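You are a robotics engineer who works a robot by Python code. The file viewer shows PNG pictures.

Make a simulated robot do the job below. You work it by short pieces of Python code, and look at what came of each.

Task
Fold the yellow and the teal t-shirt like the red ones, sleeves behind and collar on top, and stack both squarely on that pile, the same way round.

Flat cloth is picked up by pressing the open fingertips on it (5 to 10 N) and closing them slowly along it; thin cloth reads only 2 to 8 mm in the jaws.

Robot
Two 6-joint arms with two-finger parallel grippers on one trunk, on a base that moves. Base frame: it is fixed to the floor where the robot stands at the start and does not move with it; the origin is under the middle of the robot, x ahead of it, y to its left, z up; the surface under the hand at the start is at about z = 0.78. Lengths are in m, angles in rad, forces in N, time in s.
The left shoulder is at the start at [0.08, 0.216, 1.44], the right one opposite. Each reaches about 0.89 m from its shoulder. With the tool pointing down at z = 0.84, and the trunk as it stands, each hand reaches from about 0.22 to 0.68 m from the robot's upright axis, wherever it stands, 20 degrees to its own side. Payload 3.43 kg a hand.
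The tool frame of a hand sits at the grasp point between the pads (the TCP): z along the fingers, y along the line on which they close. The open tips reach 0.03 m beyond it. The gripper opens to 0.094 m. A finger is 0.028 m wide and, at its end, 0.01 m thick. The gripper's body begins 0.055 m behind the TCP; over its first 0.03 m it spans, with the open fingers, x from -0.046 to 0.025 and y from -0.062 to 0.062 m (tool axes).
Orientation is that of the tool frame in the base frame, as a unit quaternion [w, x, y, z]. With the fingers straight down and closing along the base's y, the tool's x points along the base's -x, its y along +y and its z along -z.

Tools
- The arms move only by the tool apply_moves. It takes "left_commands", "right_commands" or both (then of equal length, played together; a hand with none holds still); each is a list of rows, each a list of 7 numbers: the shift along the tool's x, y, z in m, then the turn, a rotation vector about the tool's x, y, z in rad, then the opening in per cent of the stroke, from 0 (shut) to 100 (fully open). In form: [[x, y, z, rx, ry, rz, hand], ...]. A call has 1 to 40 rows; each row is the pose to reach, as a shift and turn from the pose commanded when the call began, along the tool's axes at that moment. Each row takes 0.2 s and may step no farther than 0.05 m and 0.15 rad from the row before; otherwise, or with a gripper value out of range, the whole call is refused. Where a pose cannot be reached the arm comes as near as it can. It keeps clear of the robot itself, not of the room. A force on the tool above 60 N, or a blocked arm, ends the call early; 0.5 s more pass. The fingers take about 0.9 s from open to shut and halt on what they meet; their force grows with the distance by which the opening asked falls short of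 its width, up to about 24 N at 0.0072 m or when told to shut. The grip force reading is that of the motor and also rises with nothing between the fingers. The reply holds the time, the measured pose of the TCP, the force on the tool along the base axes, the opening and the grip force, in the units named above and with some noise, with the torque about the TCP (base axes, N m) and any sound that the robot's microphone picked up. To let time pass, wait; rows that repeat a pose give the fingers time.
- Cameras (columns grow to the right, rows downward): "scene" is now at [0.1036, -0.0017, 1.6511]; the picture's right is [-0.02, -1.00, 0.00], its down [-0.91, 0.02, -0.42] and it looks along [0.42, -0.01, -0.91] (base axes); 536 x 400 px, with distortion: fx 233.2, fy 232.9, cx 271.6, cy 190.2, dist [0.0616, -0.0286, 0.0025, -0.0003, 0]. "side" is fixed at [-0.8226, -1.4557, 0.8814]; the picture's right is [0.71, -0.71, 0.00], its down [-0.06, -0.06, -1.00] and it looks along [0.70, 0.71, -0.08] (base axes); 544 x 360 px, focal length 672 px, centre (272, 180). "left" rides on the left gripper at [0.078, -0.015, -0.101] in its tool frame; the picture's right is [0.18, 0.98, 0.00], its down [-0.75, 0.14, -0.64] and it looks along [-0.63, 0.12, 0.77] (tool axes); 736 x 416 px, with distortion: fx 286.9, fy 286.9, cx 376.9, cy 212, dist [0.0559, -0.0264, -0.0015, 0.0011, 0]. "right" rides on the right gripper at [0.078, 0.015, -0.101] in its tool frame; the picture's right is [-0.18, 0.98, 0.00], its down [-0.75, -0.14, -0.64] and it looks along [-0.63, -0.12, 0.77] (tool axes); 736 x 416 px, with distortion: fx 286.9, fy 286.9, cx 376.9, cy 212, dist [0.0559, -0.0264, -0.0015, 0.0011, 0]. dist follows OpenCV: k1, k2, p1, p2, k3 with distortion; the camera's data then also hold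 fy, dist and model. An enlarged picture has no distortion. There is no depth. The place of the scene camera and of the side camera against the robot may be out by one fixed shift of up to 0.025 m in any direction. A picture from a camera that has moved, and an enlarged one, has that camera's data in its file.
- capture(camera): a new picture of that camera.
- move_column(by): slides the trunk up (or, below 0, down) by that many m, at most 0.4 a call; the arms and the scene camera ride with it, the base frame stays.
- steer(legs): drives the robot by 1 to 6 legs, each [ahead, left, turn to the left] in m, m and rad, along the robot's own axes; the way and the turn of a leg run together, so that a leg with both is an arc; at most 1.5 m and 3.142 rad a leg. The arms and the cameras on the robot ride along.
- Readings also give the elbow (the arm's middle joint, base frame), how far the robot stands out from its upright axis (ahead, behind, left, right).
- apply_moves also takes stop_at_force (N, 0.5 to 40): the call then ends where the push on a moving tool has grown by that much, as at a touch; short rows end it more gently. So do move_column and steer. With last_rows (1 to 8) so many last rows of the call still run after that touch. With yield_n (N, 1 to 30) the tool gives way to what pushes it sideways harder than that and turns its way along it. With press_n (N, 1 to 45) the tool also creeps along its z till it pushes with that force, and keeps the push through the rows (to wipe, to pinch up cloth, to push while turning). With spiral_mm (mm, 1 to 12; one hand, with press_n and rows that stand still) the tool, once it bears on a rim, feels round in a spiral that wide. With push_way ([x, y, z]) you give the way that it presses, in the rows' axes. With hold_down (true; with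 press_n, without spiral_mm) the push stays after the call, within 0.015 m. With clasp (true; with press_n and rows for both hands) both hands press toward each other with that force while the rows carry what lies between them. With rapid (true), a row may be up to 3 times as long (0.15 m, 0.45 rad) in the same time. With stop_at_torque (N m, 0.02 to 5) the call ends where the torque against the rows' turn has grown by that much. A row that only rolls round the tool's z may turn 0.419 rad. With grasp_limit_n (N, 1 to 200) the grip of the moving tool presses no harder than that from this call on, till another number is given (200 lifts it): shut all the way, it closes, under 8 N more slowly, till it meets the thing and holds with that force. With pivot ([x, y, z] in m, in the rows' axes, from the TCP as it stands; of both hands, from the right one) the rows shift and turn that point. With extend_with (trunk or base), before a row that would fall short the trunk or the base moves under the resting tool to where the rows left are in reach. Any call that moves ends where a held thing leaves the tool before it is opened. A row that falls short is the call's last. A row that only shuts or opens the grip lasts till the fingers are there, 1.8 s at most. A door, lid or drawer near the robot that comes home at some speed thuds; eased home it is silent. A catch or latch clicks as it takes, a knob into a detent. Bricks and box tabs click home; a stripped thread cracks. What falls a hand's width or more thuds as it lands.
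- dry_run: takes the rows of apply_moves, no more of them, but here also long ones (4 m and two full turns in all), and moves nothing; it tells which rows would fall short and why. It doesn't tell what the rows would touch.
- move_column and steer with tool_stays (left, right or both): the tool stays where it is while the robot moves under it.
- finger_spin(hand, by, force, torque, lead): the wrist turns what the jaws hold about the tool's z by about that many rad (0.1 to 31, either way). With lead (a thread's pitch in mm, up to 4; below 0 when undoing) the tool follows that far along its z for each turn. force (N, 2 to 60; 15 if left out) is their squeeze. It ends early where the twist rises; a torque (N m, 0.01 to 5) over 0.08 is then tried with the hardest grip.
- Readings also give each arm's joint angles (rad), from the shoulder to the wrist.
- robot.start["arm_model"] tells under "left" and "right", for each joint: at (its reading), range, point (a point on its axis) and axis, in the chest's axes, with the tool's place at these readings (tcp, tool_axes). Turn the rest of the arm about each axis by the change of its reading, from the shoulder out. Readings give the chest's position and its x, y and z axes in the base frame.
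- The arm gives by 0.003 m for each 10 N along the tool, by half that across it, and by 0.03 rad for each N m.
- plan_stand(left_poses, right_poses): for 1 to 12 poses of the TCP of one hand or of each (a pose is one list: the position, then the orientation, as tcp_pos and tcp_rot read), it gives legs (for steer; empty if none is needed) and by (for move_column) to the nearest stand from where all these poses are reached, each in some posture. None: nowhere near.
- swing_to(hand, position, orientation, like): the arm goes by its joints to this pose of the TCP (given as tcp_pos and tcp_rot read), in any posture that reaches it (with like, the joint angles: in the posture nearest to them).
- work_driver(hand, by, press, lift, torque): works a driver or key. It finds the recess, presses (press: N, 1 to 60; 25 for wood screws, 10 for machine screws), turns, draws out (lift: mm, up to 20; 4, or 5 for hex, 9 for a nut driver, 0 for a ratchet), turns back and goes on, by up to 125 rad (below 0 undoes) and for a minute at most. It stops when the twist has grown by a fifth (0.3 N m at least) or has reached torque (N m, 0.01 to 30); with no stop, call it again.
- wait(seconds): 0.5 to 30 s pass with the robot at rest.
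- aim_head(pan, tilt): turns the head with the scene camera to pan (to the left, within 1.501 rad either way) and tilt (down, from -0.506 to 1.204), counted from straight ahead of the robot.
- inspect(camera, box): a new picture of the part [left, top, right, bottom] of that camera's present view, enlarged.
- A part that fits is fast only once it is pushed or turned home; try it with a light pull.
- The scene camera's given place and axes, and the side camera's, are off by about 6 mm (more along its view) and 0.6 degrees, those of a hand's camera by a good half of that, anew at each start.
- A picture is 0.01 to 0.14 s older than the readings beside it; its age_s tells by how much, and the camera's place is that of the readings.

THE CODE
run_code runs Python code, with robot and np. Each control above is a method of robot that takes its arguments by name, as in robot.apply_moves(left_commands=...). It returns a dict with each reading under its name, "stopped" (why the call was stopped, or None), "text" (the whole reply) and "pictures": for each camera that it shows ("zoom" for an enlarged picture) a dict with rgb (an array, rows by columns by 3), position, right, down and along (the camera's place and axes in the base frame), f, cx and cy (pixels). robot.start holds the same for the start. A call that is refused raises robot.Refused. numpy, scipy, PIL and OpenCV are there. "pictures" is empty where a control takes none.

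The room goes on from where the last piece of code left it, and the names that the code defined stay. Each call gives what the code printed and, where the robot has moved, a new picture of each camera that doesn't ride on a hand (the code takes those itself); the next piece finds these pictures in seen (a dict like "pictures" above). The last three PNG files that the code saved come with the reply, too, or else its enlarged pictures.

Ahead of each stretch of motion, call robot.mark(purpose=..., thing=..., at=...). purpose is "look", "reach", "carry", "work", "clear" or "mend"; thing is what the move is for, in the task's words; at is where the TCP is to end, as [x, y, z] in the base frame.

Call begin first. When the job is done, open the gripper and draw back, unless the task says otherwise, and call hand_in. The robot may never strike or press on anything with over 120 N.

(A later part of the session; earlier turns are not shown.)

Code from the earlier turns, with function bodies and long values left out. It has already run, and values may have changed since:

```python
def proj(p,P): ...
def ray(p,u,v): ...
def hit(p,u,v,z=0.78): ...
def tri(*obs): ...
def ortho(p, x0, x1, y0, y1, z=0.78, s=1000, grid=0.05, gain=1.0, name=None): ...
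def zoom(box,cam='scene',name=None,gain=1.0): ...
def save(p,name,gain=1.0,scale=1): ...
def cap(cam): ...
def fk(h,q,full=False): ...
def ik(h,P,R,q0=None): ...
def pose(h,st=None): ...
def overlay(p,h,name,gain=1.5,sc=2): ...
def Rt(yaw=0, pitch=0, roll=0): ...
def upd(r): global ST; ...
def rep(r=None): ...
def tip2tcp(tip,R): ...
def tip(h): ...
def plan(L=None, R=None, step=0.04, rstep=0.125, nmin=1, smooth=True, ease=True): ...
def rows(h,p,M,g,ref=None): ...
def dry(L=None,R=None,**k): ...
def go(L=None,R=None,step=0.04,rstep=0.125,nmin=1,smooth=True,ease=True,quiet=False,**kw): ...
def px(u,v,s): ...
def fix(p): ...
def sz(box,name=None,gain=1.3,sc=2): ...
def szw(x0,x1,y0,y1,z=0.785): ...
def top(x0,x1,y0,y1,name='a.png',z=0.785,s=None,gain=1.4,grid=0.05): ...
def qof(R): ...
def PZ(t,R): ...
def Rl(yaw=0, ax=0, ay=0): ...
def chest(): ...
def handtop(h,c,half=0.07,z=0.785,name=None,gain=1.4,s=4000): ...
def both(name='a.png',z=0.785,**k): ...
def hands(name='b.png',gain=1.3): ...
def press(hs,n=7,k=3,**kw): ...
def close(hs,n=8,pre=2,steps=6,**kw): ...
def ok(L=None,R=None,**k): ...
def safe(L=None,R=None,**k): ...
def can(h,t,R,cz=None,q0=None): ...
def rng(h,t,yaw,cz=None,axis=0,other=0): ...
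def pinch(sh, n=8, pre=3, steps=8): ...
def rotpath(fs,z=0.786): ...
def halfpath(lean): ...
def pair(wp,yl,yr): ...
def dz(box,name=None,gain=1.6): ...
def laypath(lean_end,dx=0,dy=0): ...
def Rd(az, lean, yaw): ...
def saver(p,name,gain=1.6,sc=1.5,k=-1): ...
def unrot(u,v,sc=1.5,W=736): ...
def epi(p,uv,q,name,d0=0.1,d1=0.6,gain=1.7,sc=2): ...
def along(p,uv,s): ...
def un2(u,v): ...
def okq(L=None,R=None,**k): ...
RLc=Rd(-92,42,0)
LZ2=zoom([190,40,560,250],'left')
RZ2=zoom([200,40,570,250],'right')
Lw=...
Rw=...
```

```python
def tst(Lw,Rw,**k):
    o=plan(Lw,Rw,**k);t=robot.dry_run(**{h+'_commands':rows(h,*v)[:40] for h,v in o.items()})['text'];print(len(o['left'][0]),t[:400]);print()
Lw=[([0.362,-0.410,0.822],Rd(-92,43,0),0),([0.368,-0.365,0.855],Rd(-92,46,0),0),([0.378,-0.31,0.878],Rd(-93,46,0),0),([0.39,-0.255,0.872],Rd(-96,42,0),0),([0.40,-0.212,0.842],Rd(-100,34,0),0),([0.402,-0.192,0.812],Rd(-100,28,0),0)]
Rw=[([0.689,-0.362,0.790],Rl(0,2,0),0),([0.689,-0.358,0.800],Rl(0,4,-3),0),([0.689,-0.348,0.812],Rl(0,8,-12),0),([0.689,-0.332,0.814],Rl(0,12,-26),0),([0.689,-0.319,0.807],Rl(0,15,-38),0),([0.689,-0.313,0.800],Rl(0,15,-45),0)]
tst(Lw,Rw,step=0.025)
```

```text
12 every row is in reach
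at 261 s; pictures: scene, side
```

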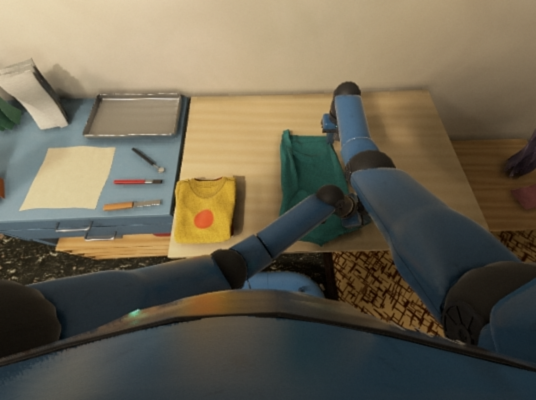

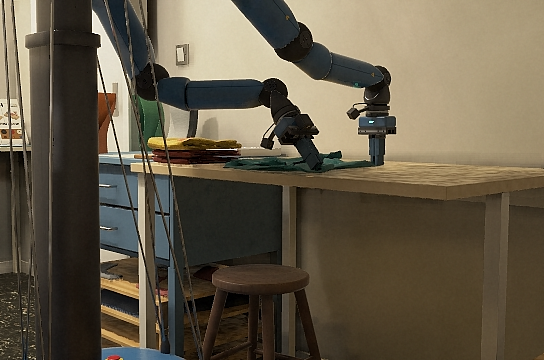

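```python
robot.mark(purpose='work',thing='teal t-shirt',at=[0.402,-0.182,0.845])
Lw[-1]=([0.402,-0.198,0.820],Rd(-100,30,0),0)
safe(Lw,Rw,step=0.018,rstep=0.09)
print(tip('left'),tip('right'))
top(0.22,0.82,-0.50,0.05,'t0.png')
hands('h0.png',1.5)
dz([215,120,400,190],'c.png')
```

```text
left [ 0.4052 -0.1828  0.8459] F [-0.7  1.4 -0.3] w 0.0019 g 24.0 q [-0.55  0.08  0.    1.78  0.49 -1.64 -1.11]
right [ 0.6811 -0.2919  0.8171] F [-0.1 -1.1 -1. ] w 0.0038 g 23.8 q [-0.3   0.71  0.    0.58 -0.85 -1.37  0.51]
t 264.9 stopped None base [0.0181, -0.0967, -0.006] chest [0.0188, -0.099, 1.3286]
["left joints allow a turn about the tool's z of: [1.745, -2.618]", "right joints allow a turn about the tool's z of: [2.443, -3.491]", 'stops so far: 1']
[ 0.40255061 -0.19757926  0.81992782] [ 0.68807    -0.31282261  0.79676128]
at 265 s; pictures: scene, side, t0.png, h0.png, c.png
```

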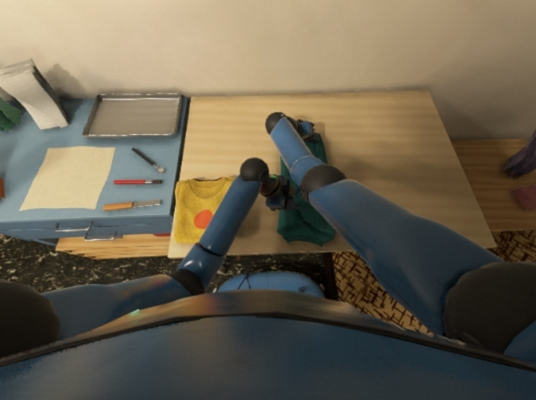

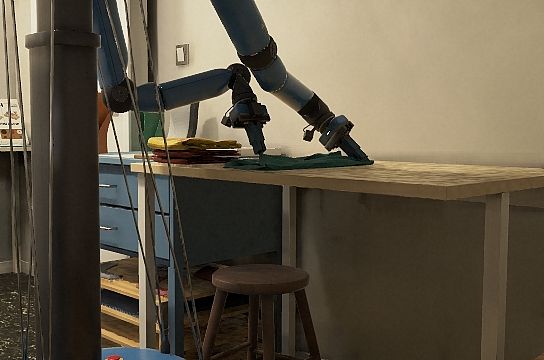

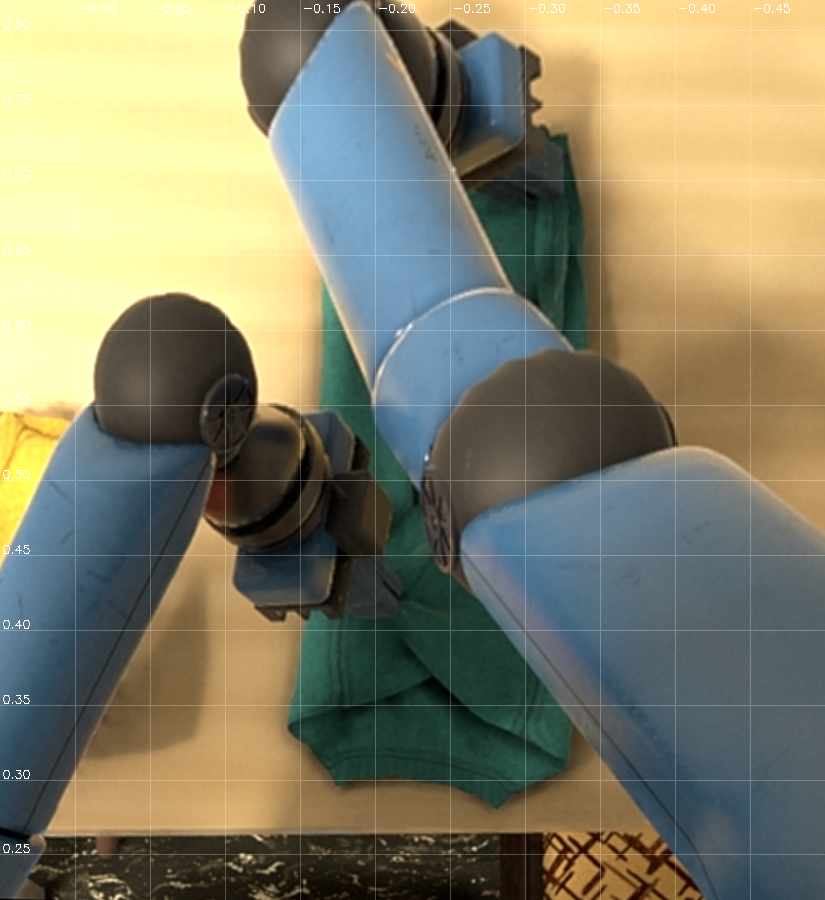

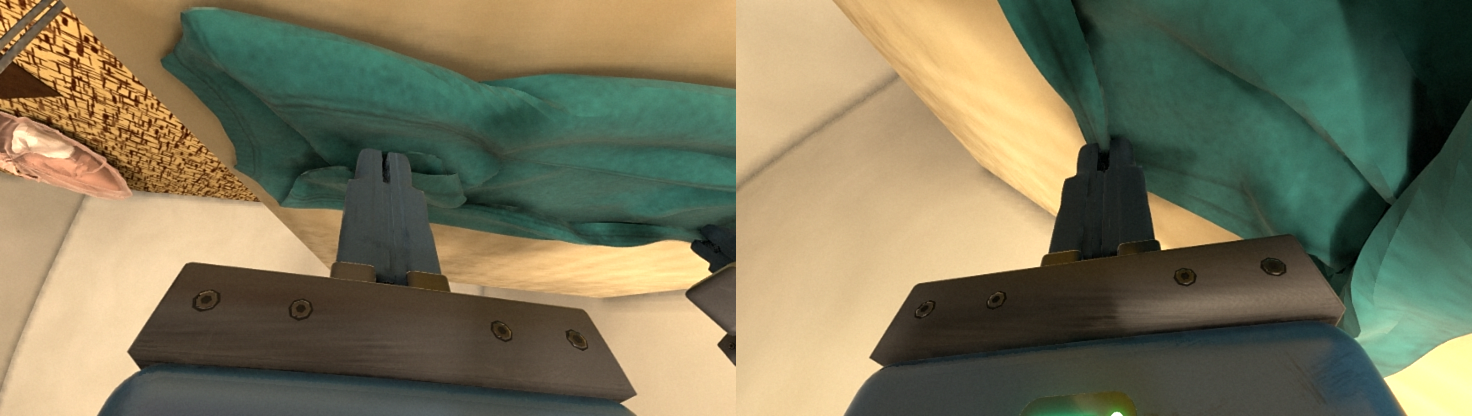

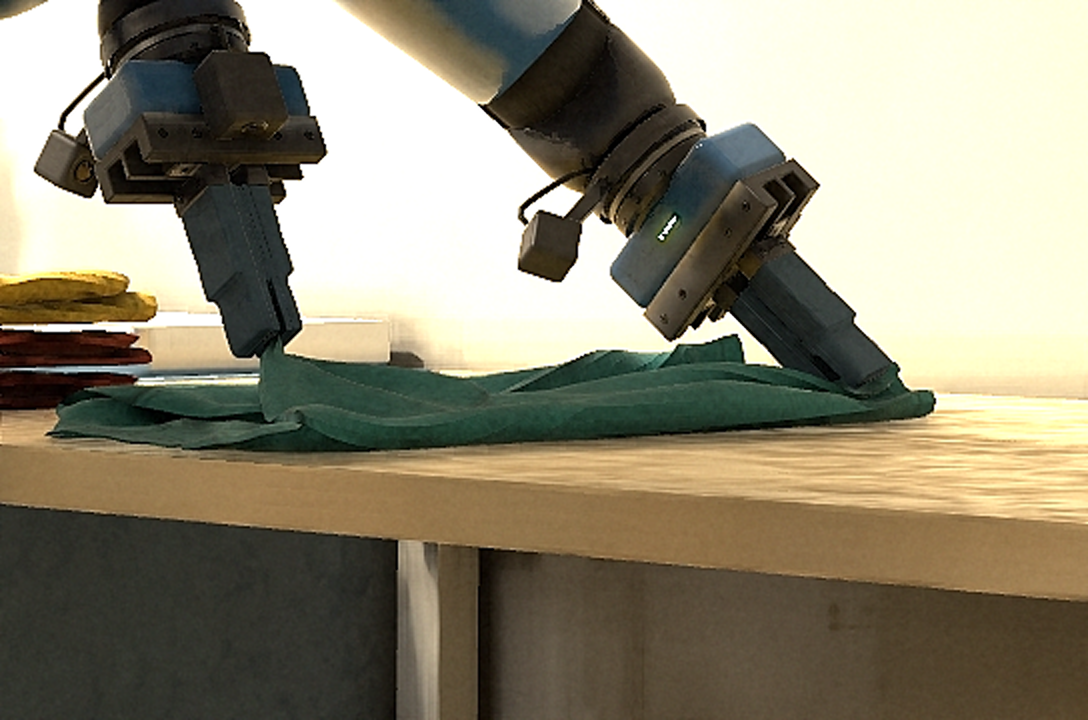

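```python
RZ2=zoom([150,0,620,266],'right');saver(RZ2,'b.png',2.2,1.5,2)
dz([320,140,400,180],'c.png',2.0)
sz([295,110,345,170],'a.png',1.6)
```

```text
at 265 s; pictures: b.png, c.png, a.png
```

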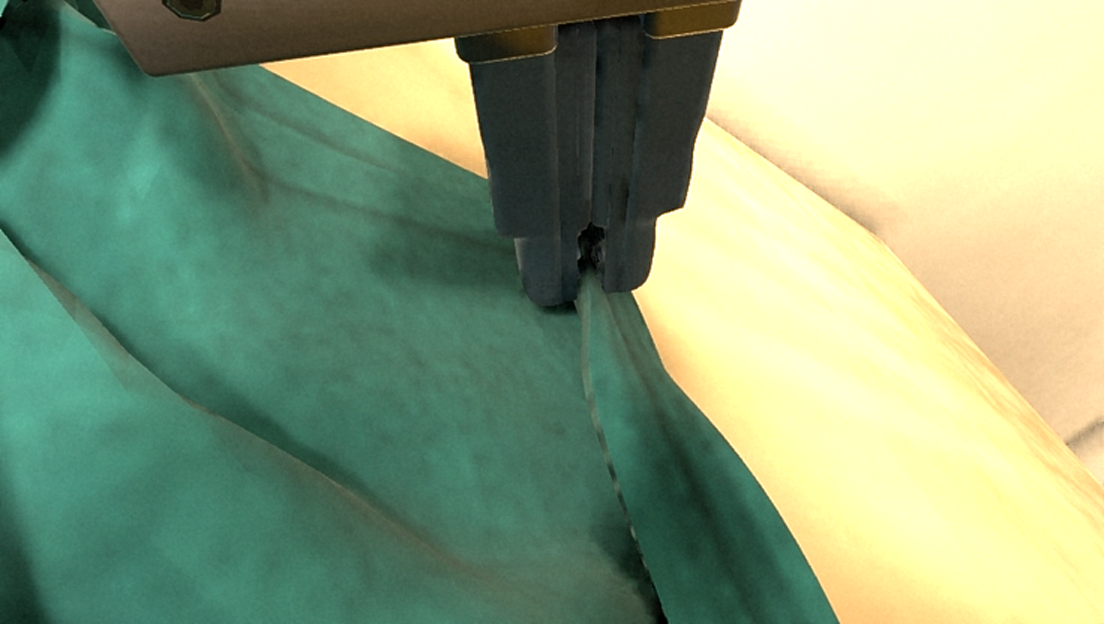

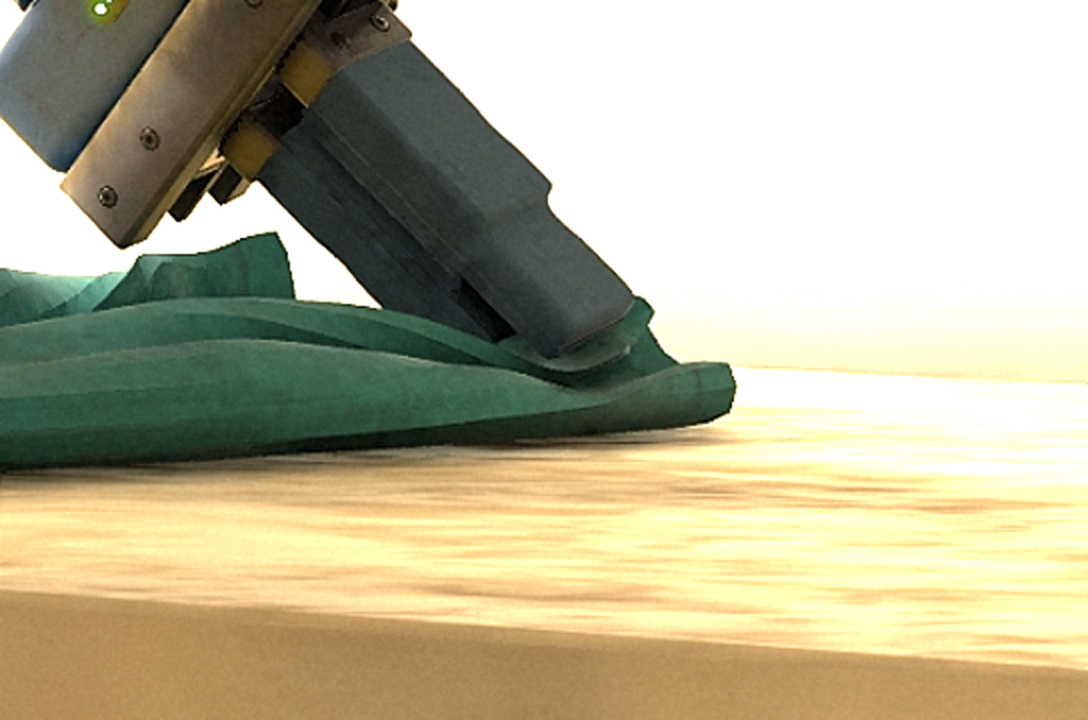

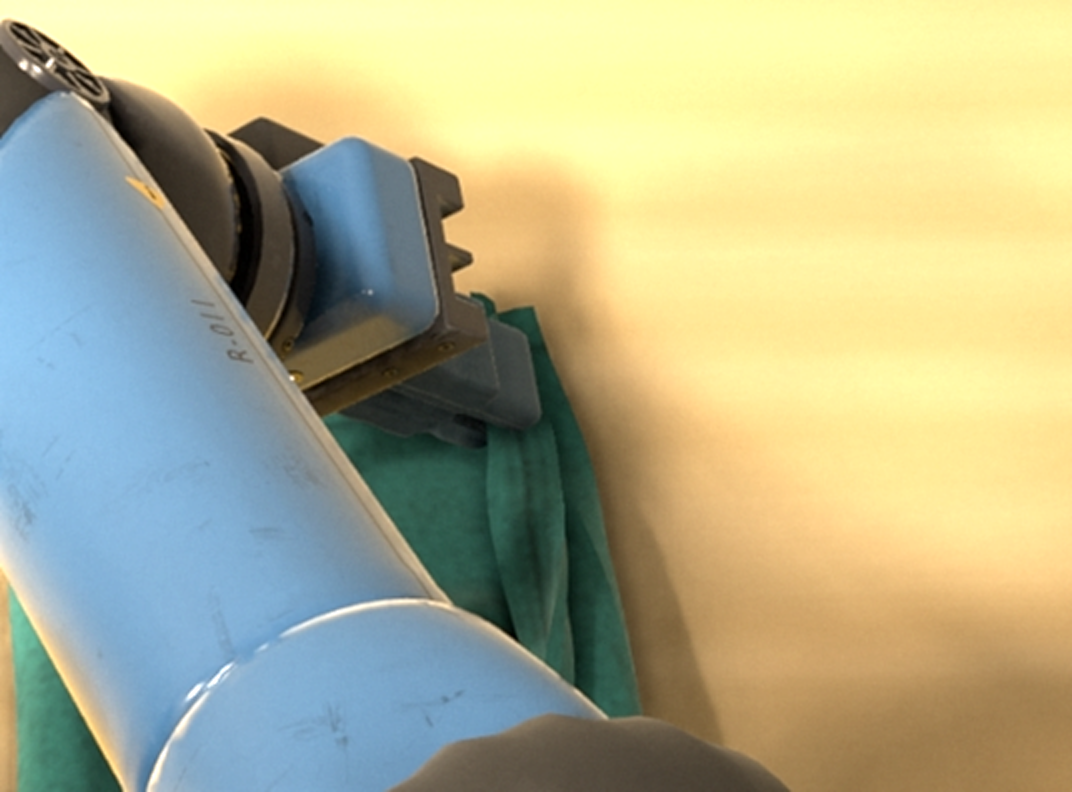

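```python
robot.mark(purpose='work',thing='teal t-shirt',at=[0.40,-0.168,0.83])
Lw=[([0.397,-0.181,0.804],Rd(-100,28,0),0)]
safe(Lw,None,step=0.012,quiet=True)
robot.mark(purpose='clear',thing='teal t-shirt',at=[0.68,-0.25,0.86])
Lw=[([0.397,-0.181,0.804],Rd(-100,27,0),14),([0.397,-0.180,0.806],Rd(-100,25,0),26),([0.395,-0.178,0.815],Rd(-98,21,0),28),([0.39,-0.18,0.83],Rd(-95,16,0),30),([0.385,-0.19,0.845],Rd(-92,10,0),34)]
Rw=[([0.689,-0.316,0.801],Rl(0,15,-38),14),([0.689,-0.318,0.801],Rl(0,13,-26),26),([0.689,-0.298,0.802],Rl(0,13,-22),26),([0.689,-0.272,0.805],Rl(0,13,-16),26),([0.688,-0.25,0.83],Rl(0,12,-6),22)]
safe(Lw,Rw,step=0.015,nmin=10)
print(tip('left'),tip('right'))
top(0.22,0.82,-0.50,0.05,'t0.png')
hands('h0.png',1.5)
dz([215,120,400,190],'c.png')
```

```text
left [ 0.3846 -0.1839  0.8751] F [-0.2  1.8 -0.3] w 0.0322 g 0.0 q [-0.74  0.14  0.    1.88  0.14 -1.89 -0.81]
right [ 0.6816 -0.2465  0.8593] F [ 0.5 -1.4 -0.9] w 0.0209 g 0.1 q [-0.17  0.57  0.    1.16 -0.14 -1.54  0.16]
t 268.6 stopped None base [0.0181, -0.0967, -0.006] chest [0.019, -0.0985, 1.3286]
["left joints allow a turn about the tool's z of: [2.094, -1.92]", "right joints allow a turn about the tool's z of: [2.793, -3.142]", 'stops so far: 1']
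[ 0.38462767 -0.18926876  0.84558431] [ 0.68797065 -0.24960395  0.83014901]
at 269 s; pictures: scene, side, t0.png, h0.png, c.png
```

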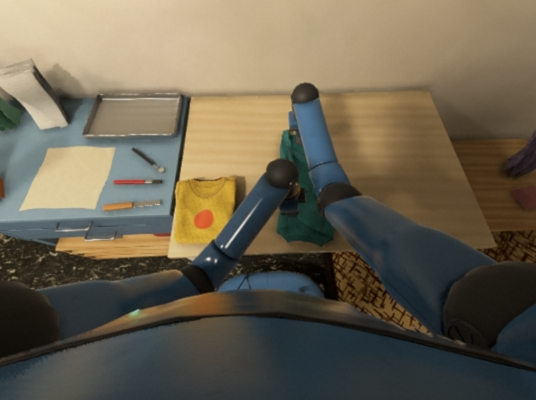

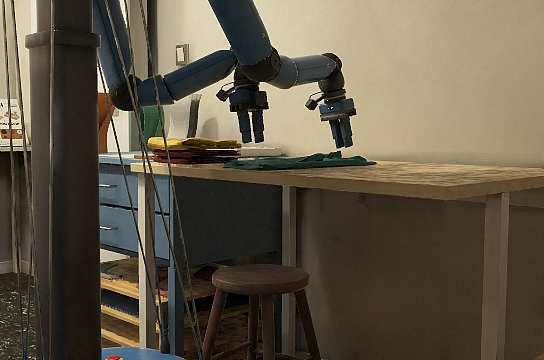

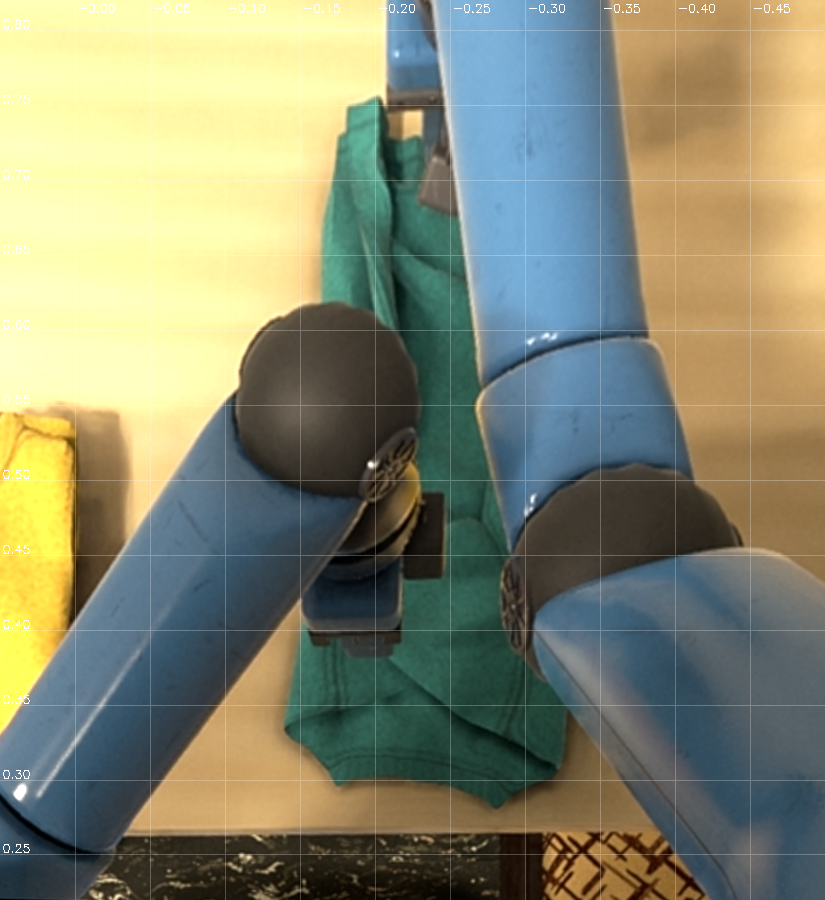

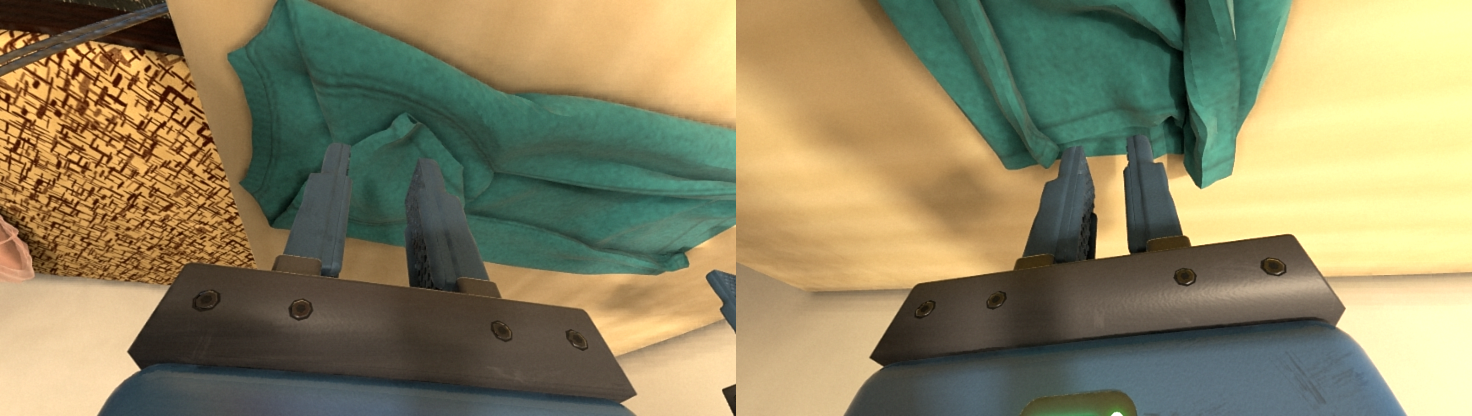

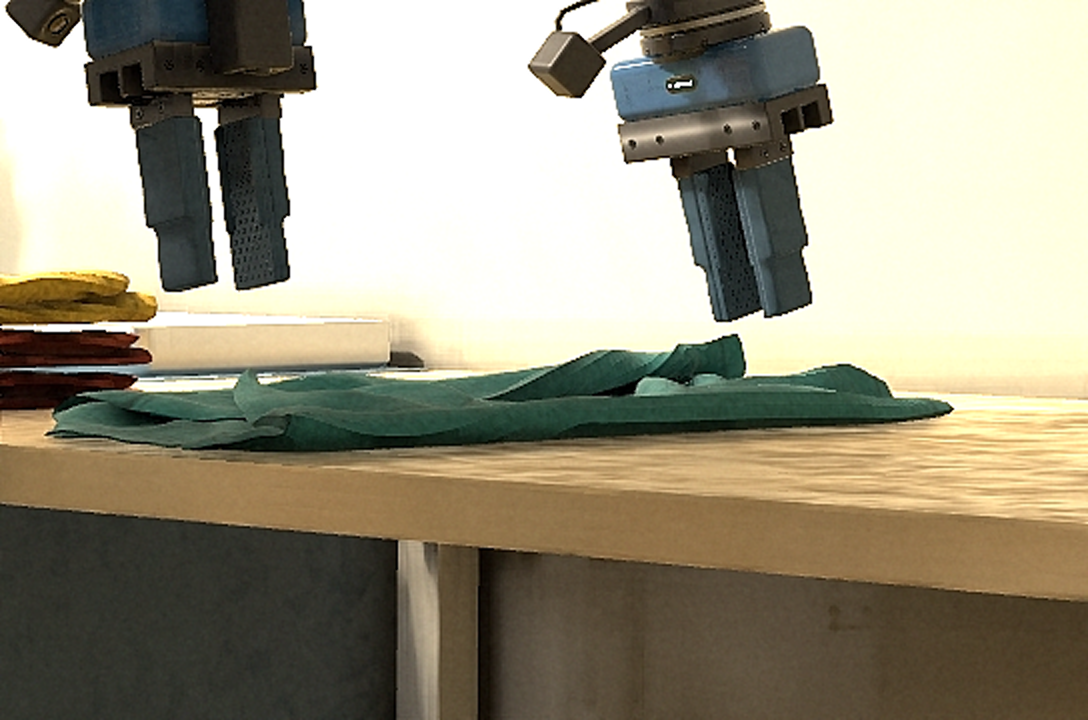

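```python
RC=cap('right');LC=cap('left')
RZ2=zoom([130,0,590,260],'right');saver(RZ2,'b.png',2.0,1.5,2)
handtop('right',(0.66,-0.26),half=0.125,z=0.787,name='a.png',gain=1.8)
LZ2=zoom([380,60,736,300],'left');saver(LZ2,'c.png',2.0,1.5,2)
```

```text
at 269 s; pictures: b.png, a.png, c.png
```

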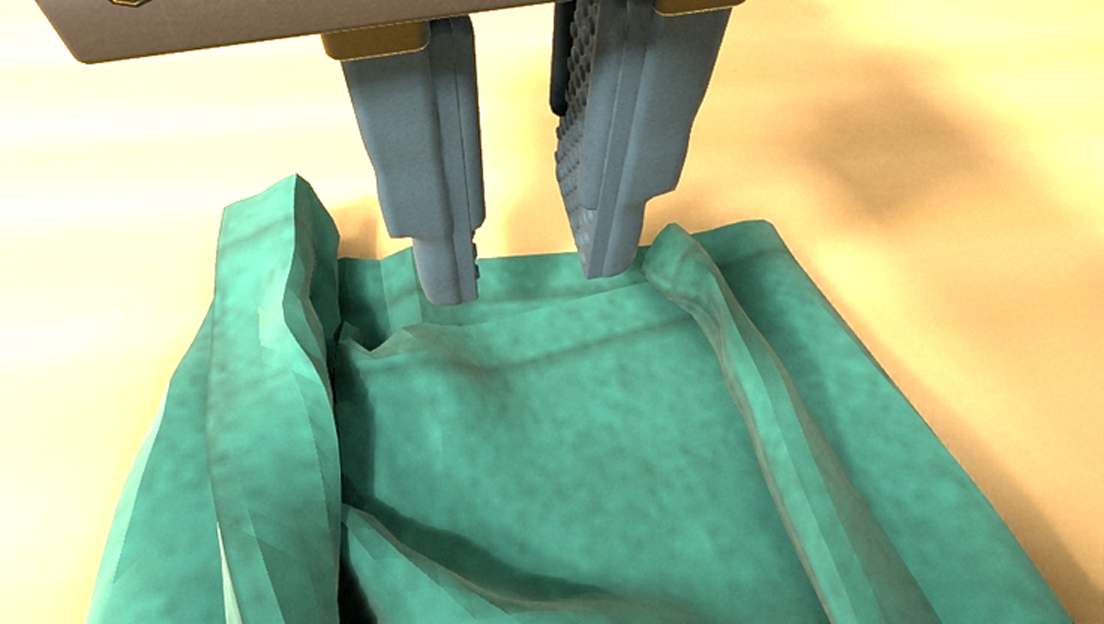

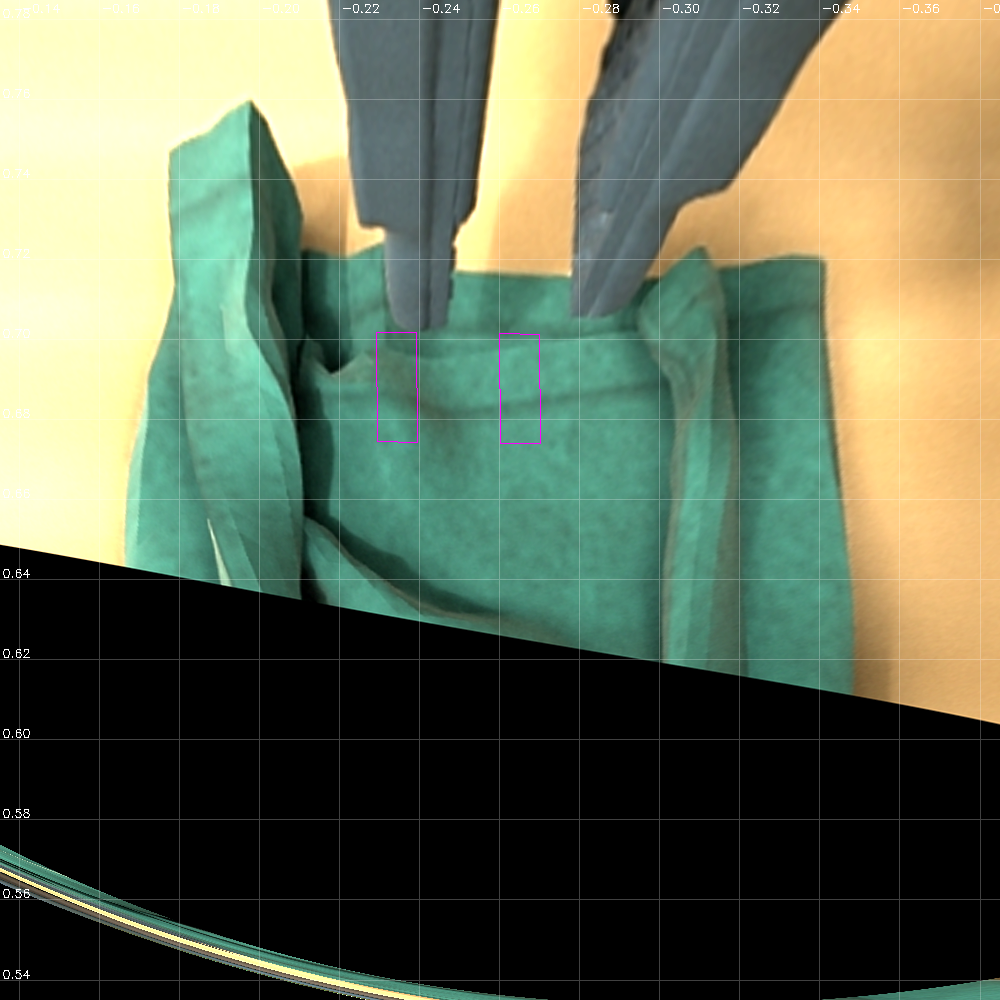

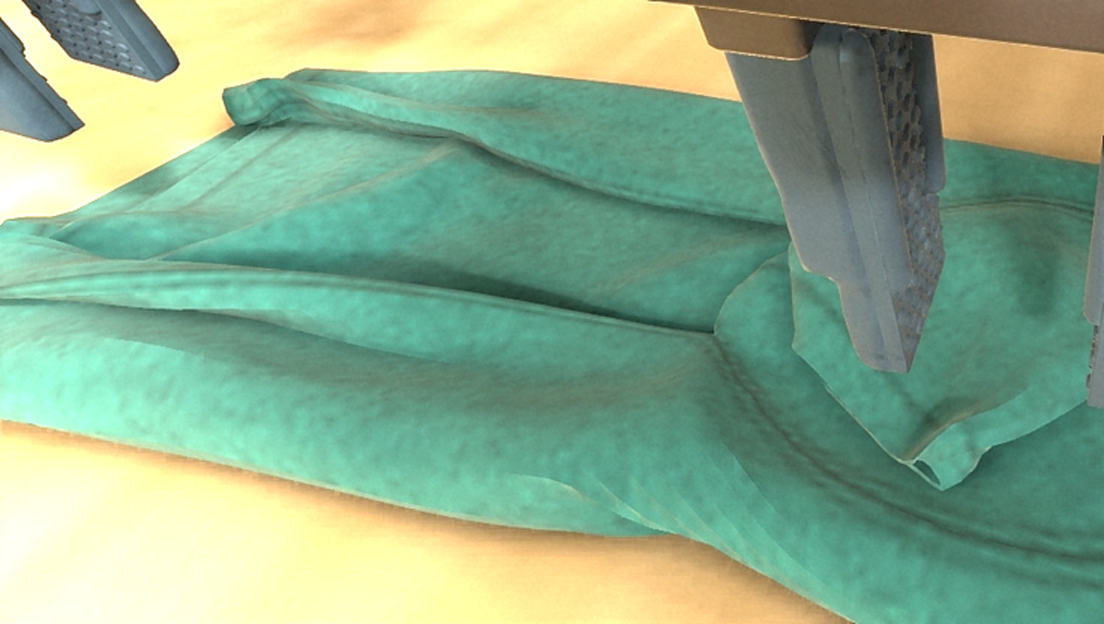

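```python
for y in(-0.235,-0.125):
    print(can('left',np.array([0.37,y,0.785]),Rl(0,0,0)))
for x,y,a in[(0.655,-0.257,0),(0.655,-0.125,0),(0.695,-0.148,12)]:
    print(can('right',np.array([x,y,0.785]),Rl(0,a,0)))
Lw=[([0.378,-0.21,0.845],Rl(-50,0,0),70),([0.37,-0.235,0.82],Rl(-7,0,0),100),([0.37,-0.235,0.787],Rl(-7,0,0),100),([0.37,-0.125,0.787],Rl(0,0,0),100)]
Rw=[([0.69,-0.2,0.83],Rl(0,12,0),22),([0.66,-0.257,0.82],Rl(-3,3,0),100),([0.655,-0.257,0.787],Rl(-3,3,0),100),([0.655,-0.125,0.787],Rl(0,3,0),100)]
tst(Lw,Rw)
```

```text
(array([-9.12020442e-01,  2.50954651e-01,  0.00000000e+00,  1.53958810e+00,
        1.50900079e-05, -1.79031545e+00,  9.15043725e-01]), np.float64(1.0258438745019701e-11))
(array([-7.26134562e-01,  2.90676492e-02,  0.00000000e+00,  1.82245060e+00,
        2.84318627e-05, -1.85127735e+00,  7.29162431e-01]), np.float64(1.4461261995741118e-11))
(array([-1.05995025e-01,  6.26090612e-01,  0.00000000e+00,  9.45533284e-01,
       -1.38099393e-05, -1.57155562e+00,  1.02893485e-01]), np.float64(5.0327181679320774e-12))
(array([-3.31067000e-01,  7.61498268e-01,  0.00000000e+00,  6.98325429e-01,
       -3.60780911e-05, -1.45976015e+00,  3.27973781e-01]), np.float64(5.87543158140807e-14))
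(array([-0.29803978,  0.68627588,  0.        ,  0.82147037, -0.06266671,
       -1.3075342 ,  0.30516383]), np.float64(1.2262930546173816e-11))
17 every row is in reach
at 269 s; pictures: scene, side
```

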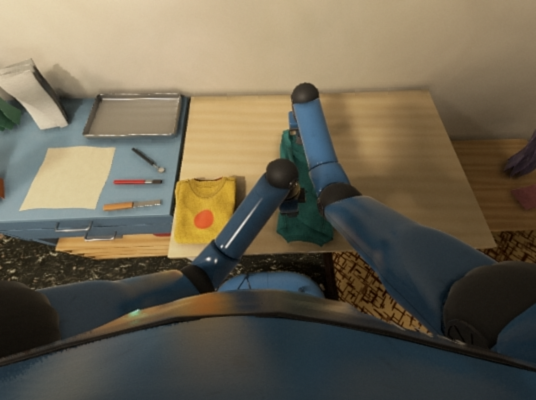

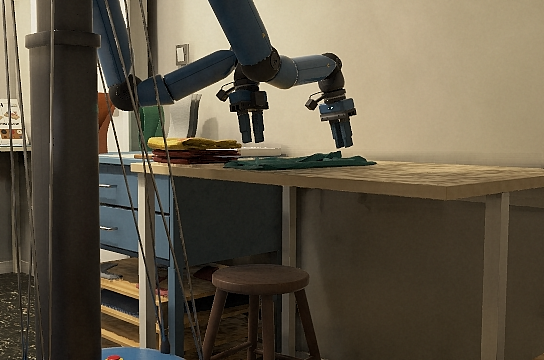

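```python
T4=sz([275,120,305,165],'a.png',1.6)
D4=dz([300,140,380,175],'c.png',2.0)
```

```text
at 269 s; pictures: a.png, c.png
```

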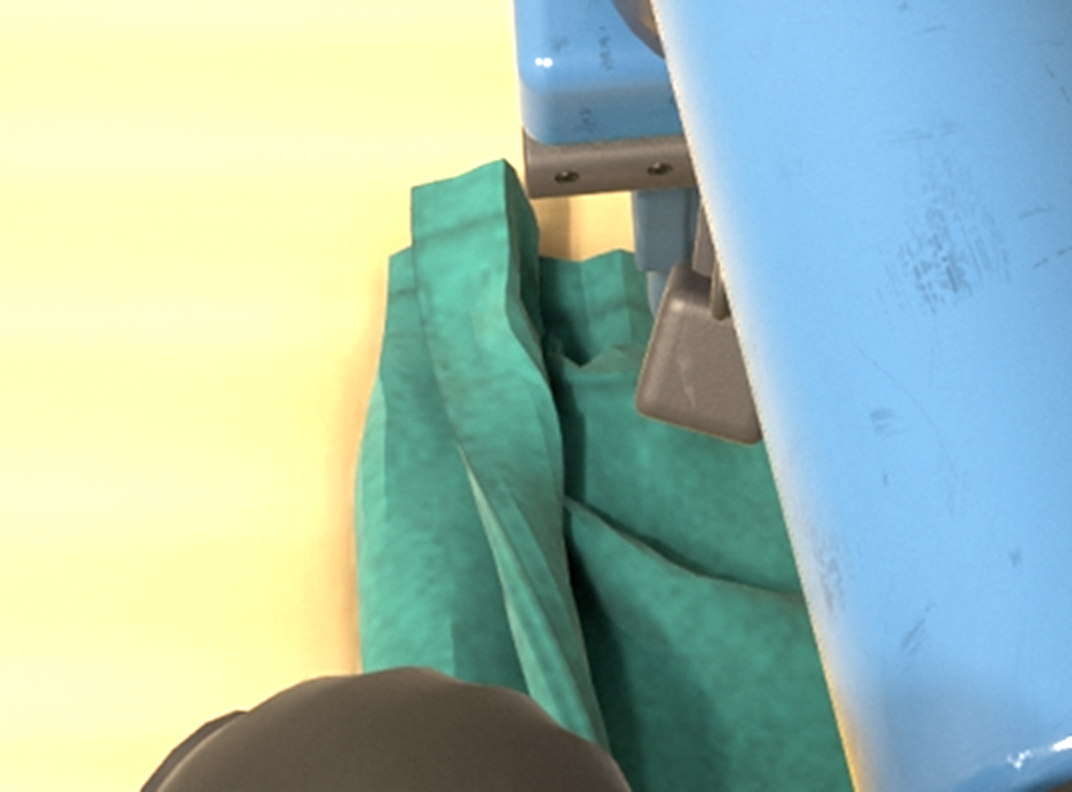

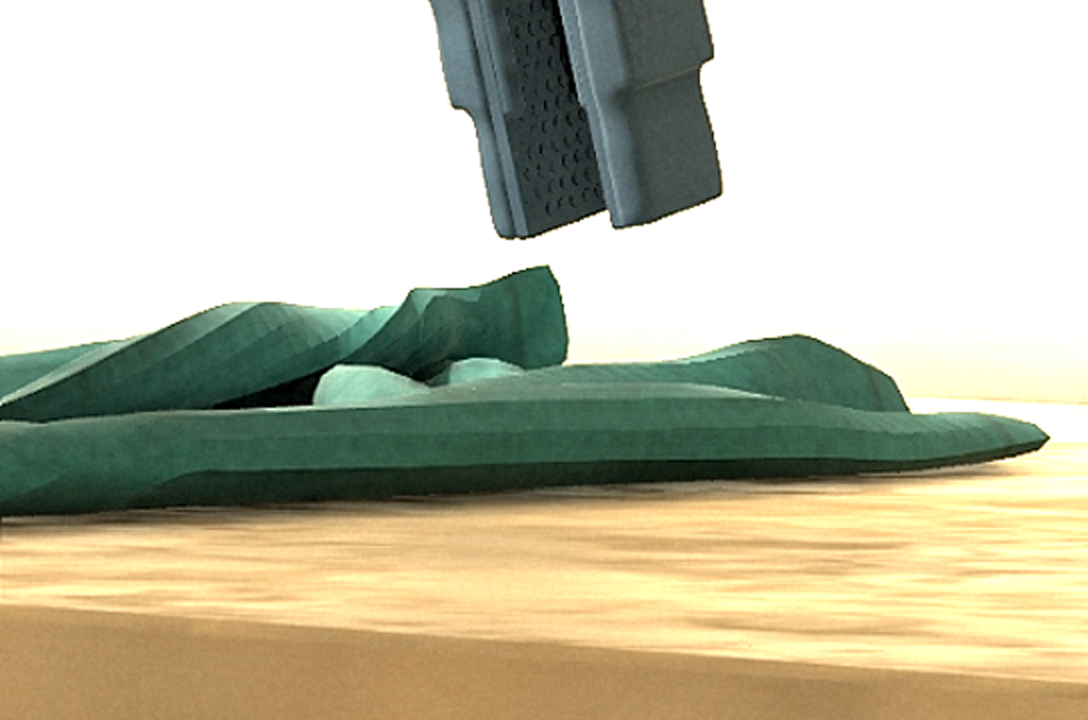

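```python
print(tri((RZ2,*un2(297,174)),(T4,*px(503,160,2)),(D4,*px(548,266,2))))
print(tri((RZ2,*un2(222,207)),(T4,*px(412,187,2))))
print(tri((RZ2,*un2(297,174)),(T4,*px(503,160,2))))
print(tri((RZ2,*un2(218,522)),(T4,*px(460,445,2))))
print(tri((RZ2,*un2(345,505)),(T4,*px(567,497,2))))
print(hit(T4,*px(390,256,2),0.785),hit(T4,*px(358,470,2),0.788))
```

```text
(array([ 0.72673334, -0.19999499,  0.81664299]), [array([6.4, 1.4]), array([1.3, 4.9]), array([ 5.4, -1.1])])
(array([ 0.73667088, -0.18023023,  0.79814256]), [array([-0.9,  1.8]), array([-0.9,  1.6])])
(array([ 0.73846256, -0.20069102,  0.80560518]), [array([-0.2,  0.2]), array([-0.2,  0.1])])
(array([ 0.64917613, -0.18925051,  0.81444022]), [array([13.4, 20.6]), array([ 7.7, 11.9])])
(array([ 0.65130873, -0.21117994,  0.79866221]), [array([3.9, 3.3]), array([2.4, 2.1])])
[ 0.72884077 -0.17580708  0.785     ] [ 0.66833492 -0.16586928  0.788     ]
at 269 s; pictures: none, as the robot has not moved
```

```python
robot.mark(purpose='work',thing='teal t-shirt',at=[0.694,-0.228,0.827])
Lw=[([0.383,-0.197,0.845],Rl(-78,0,-6),45),([0.38,-0.205,0.845],Rl(-62,0,-3),55),([0.378,-0.212,0.843],Rl(-50,0,0),65),([0.375,-0.22,0.838],Rl(-35,0,0),78),([0.373,-0.227,0.832],Rl(-20,0,0),90),([0.37,-0.235,0.822],Rl(-7,0,0),100)]
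Rw=[([0.695,-0.20,0.838],Rl(0,13,0),22),([0.70,-0.152,0.824],Rl(0,14,0),22),([0.70,-0.151,0.801],Rl(0,14,0),22),([0.70,-0.19,0.798],Rl(0,13,0),22),([0.70,-0.228,0.797],Rl(0,12,0),22),([0.69,-0.243,0.82],Rl(0,9,0),45)]
safe(Lw,Rw,step=0.02,nmin=14)
print(tip('left'),tip('right'))
RZ2=zoom([130,0,590,260],'right');saver(RZ2,'b.png',2.0,1.5,2)
handtop('right',(0.66,-0.26),half=0.125,z=0.787,name='a.png',gain=1.8)
top(0.22,0.82,-0.50,0.05,'t0.png')
```

```text
left [ 0.3838 -0.1895  0.8745] F [-0.8  0.6 -0.5] w 0.0451 g 0.1 q [-0.77  0.16  0.    1.85  0.1  -1.91 -0.67]
right [ 0.6859 -0.2227  0.866 ] F [-0.3  1.5  1. ] w 0.0209 g 0.0 q [-0.19  0.6   0.    1.14 -0.09 -1.54  0.18]
t 269.7 stopped stopped in row 4 (left hand): the arm was blocked (arm near the other arm); the commanded pose is now the measured one base [0.0181, -0.0967, -0.006] chest [0.0188, -0.099, 1.3286]
['left hand out of reach, approached as far as the arm can: row 4 (row 4: the arm would meet the other arm; short by 0.002 m and 0.07 rad)', 'right hand out of reach, approached as far as the arm can: row 4 (row 4: the arm would meet the other arm; short by 0.012 m and 0.0 rad)', "left joints allow a turn about the tool's z of: [2.094, -1.571]", "right joints allow a turn about the tool's z of: [2.793, -3.142]", 'stops so far: 2', 'stopped in row 4 (left hand): the arm was blocked (arm near the other arm); the commanded pose is now the measured one']
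[ 0.38377388 -0.19352831  0.8447717 ] [ 0.6923387  -0.22425006  0.83674012]
at 270 s; pictures: scene, side, b.png, a.png, t0.png
```

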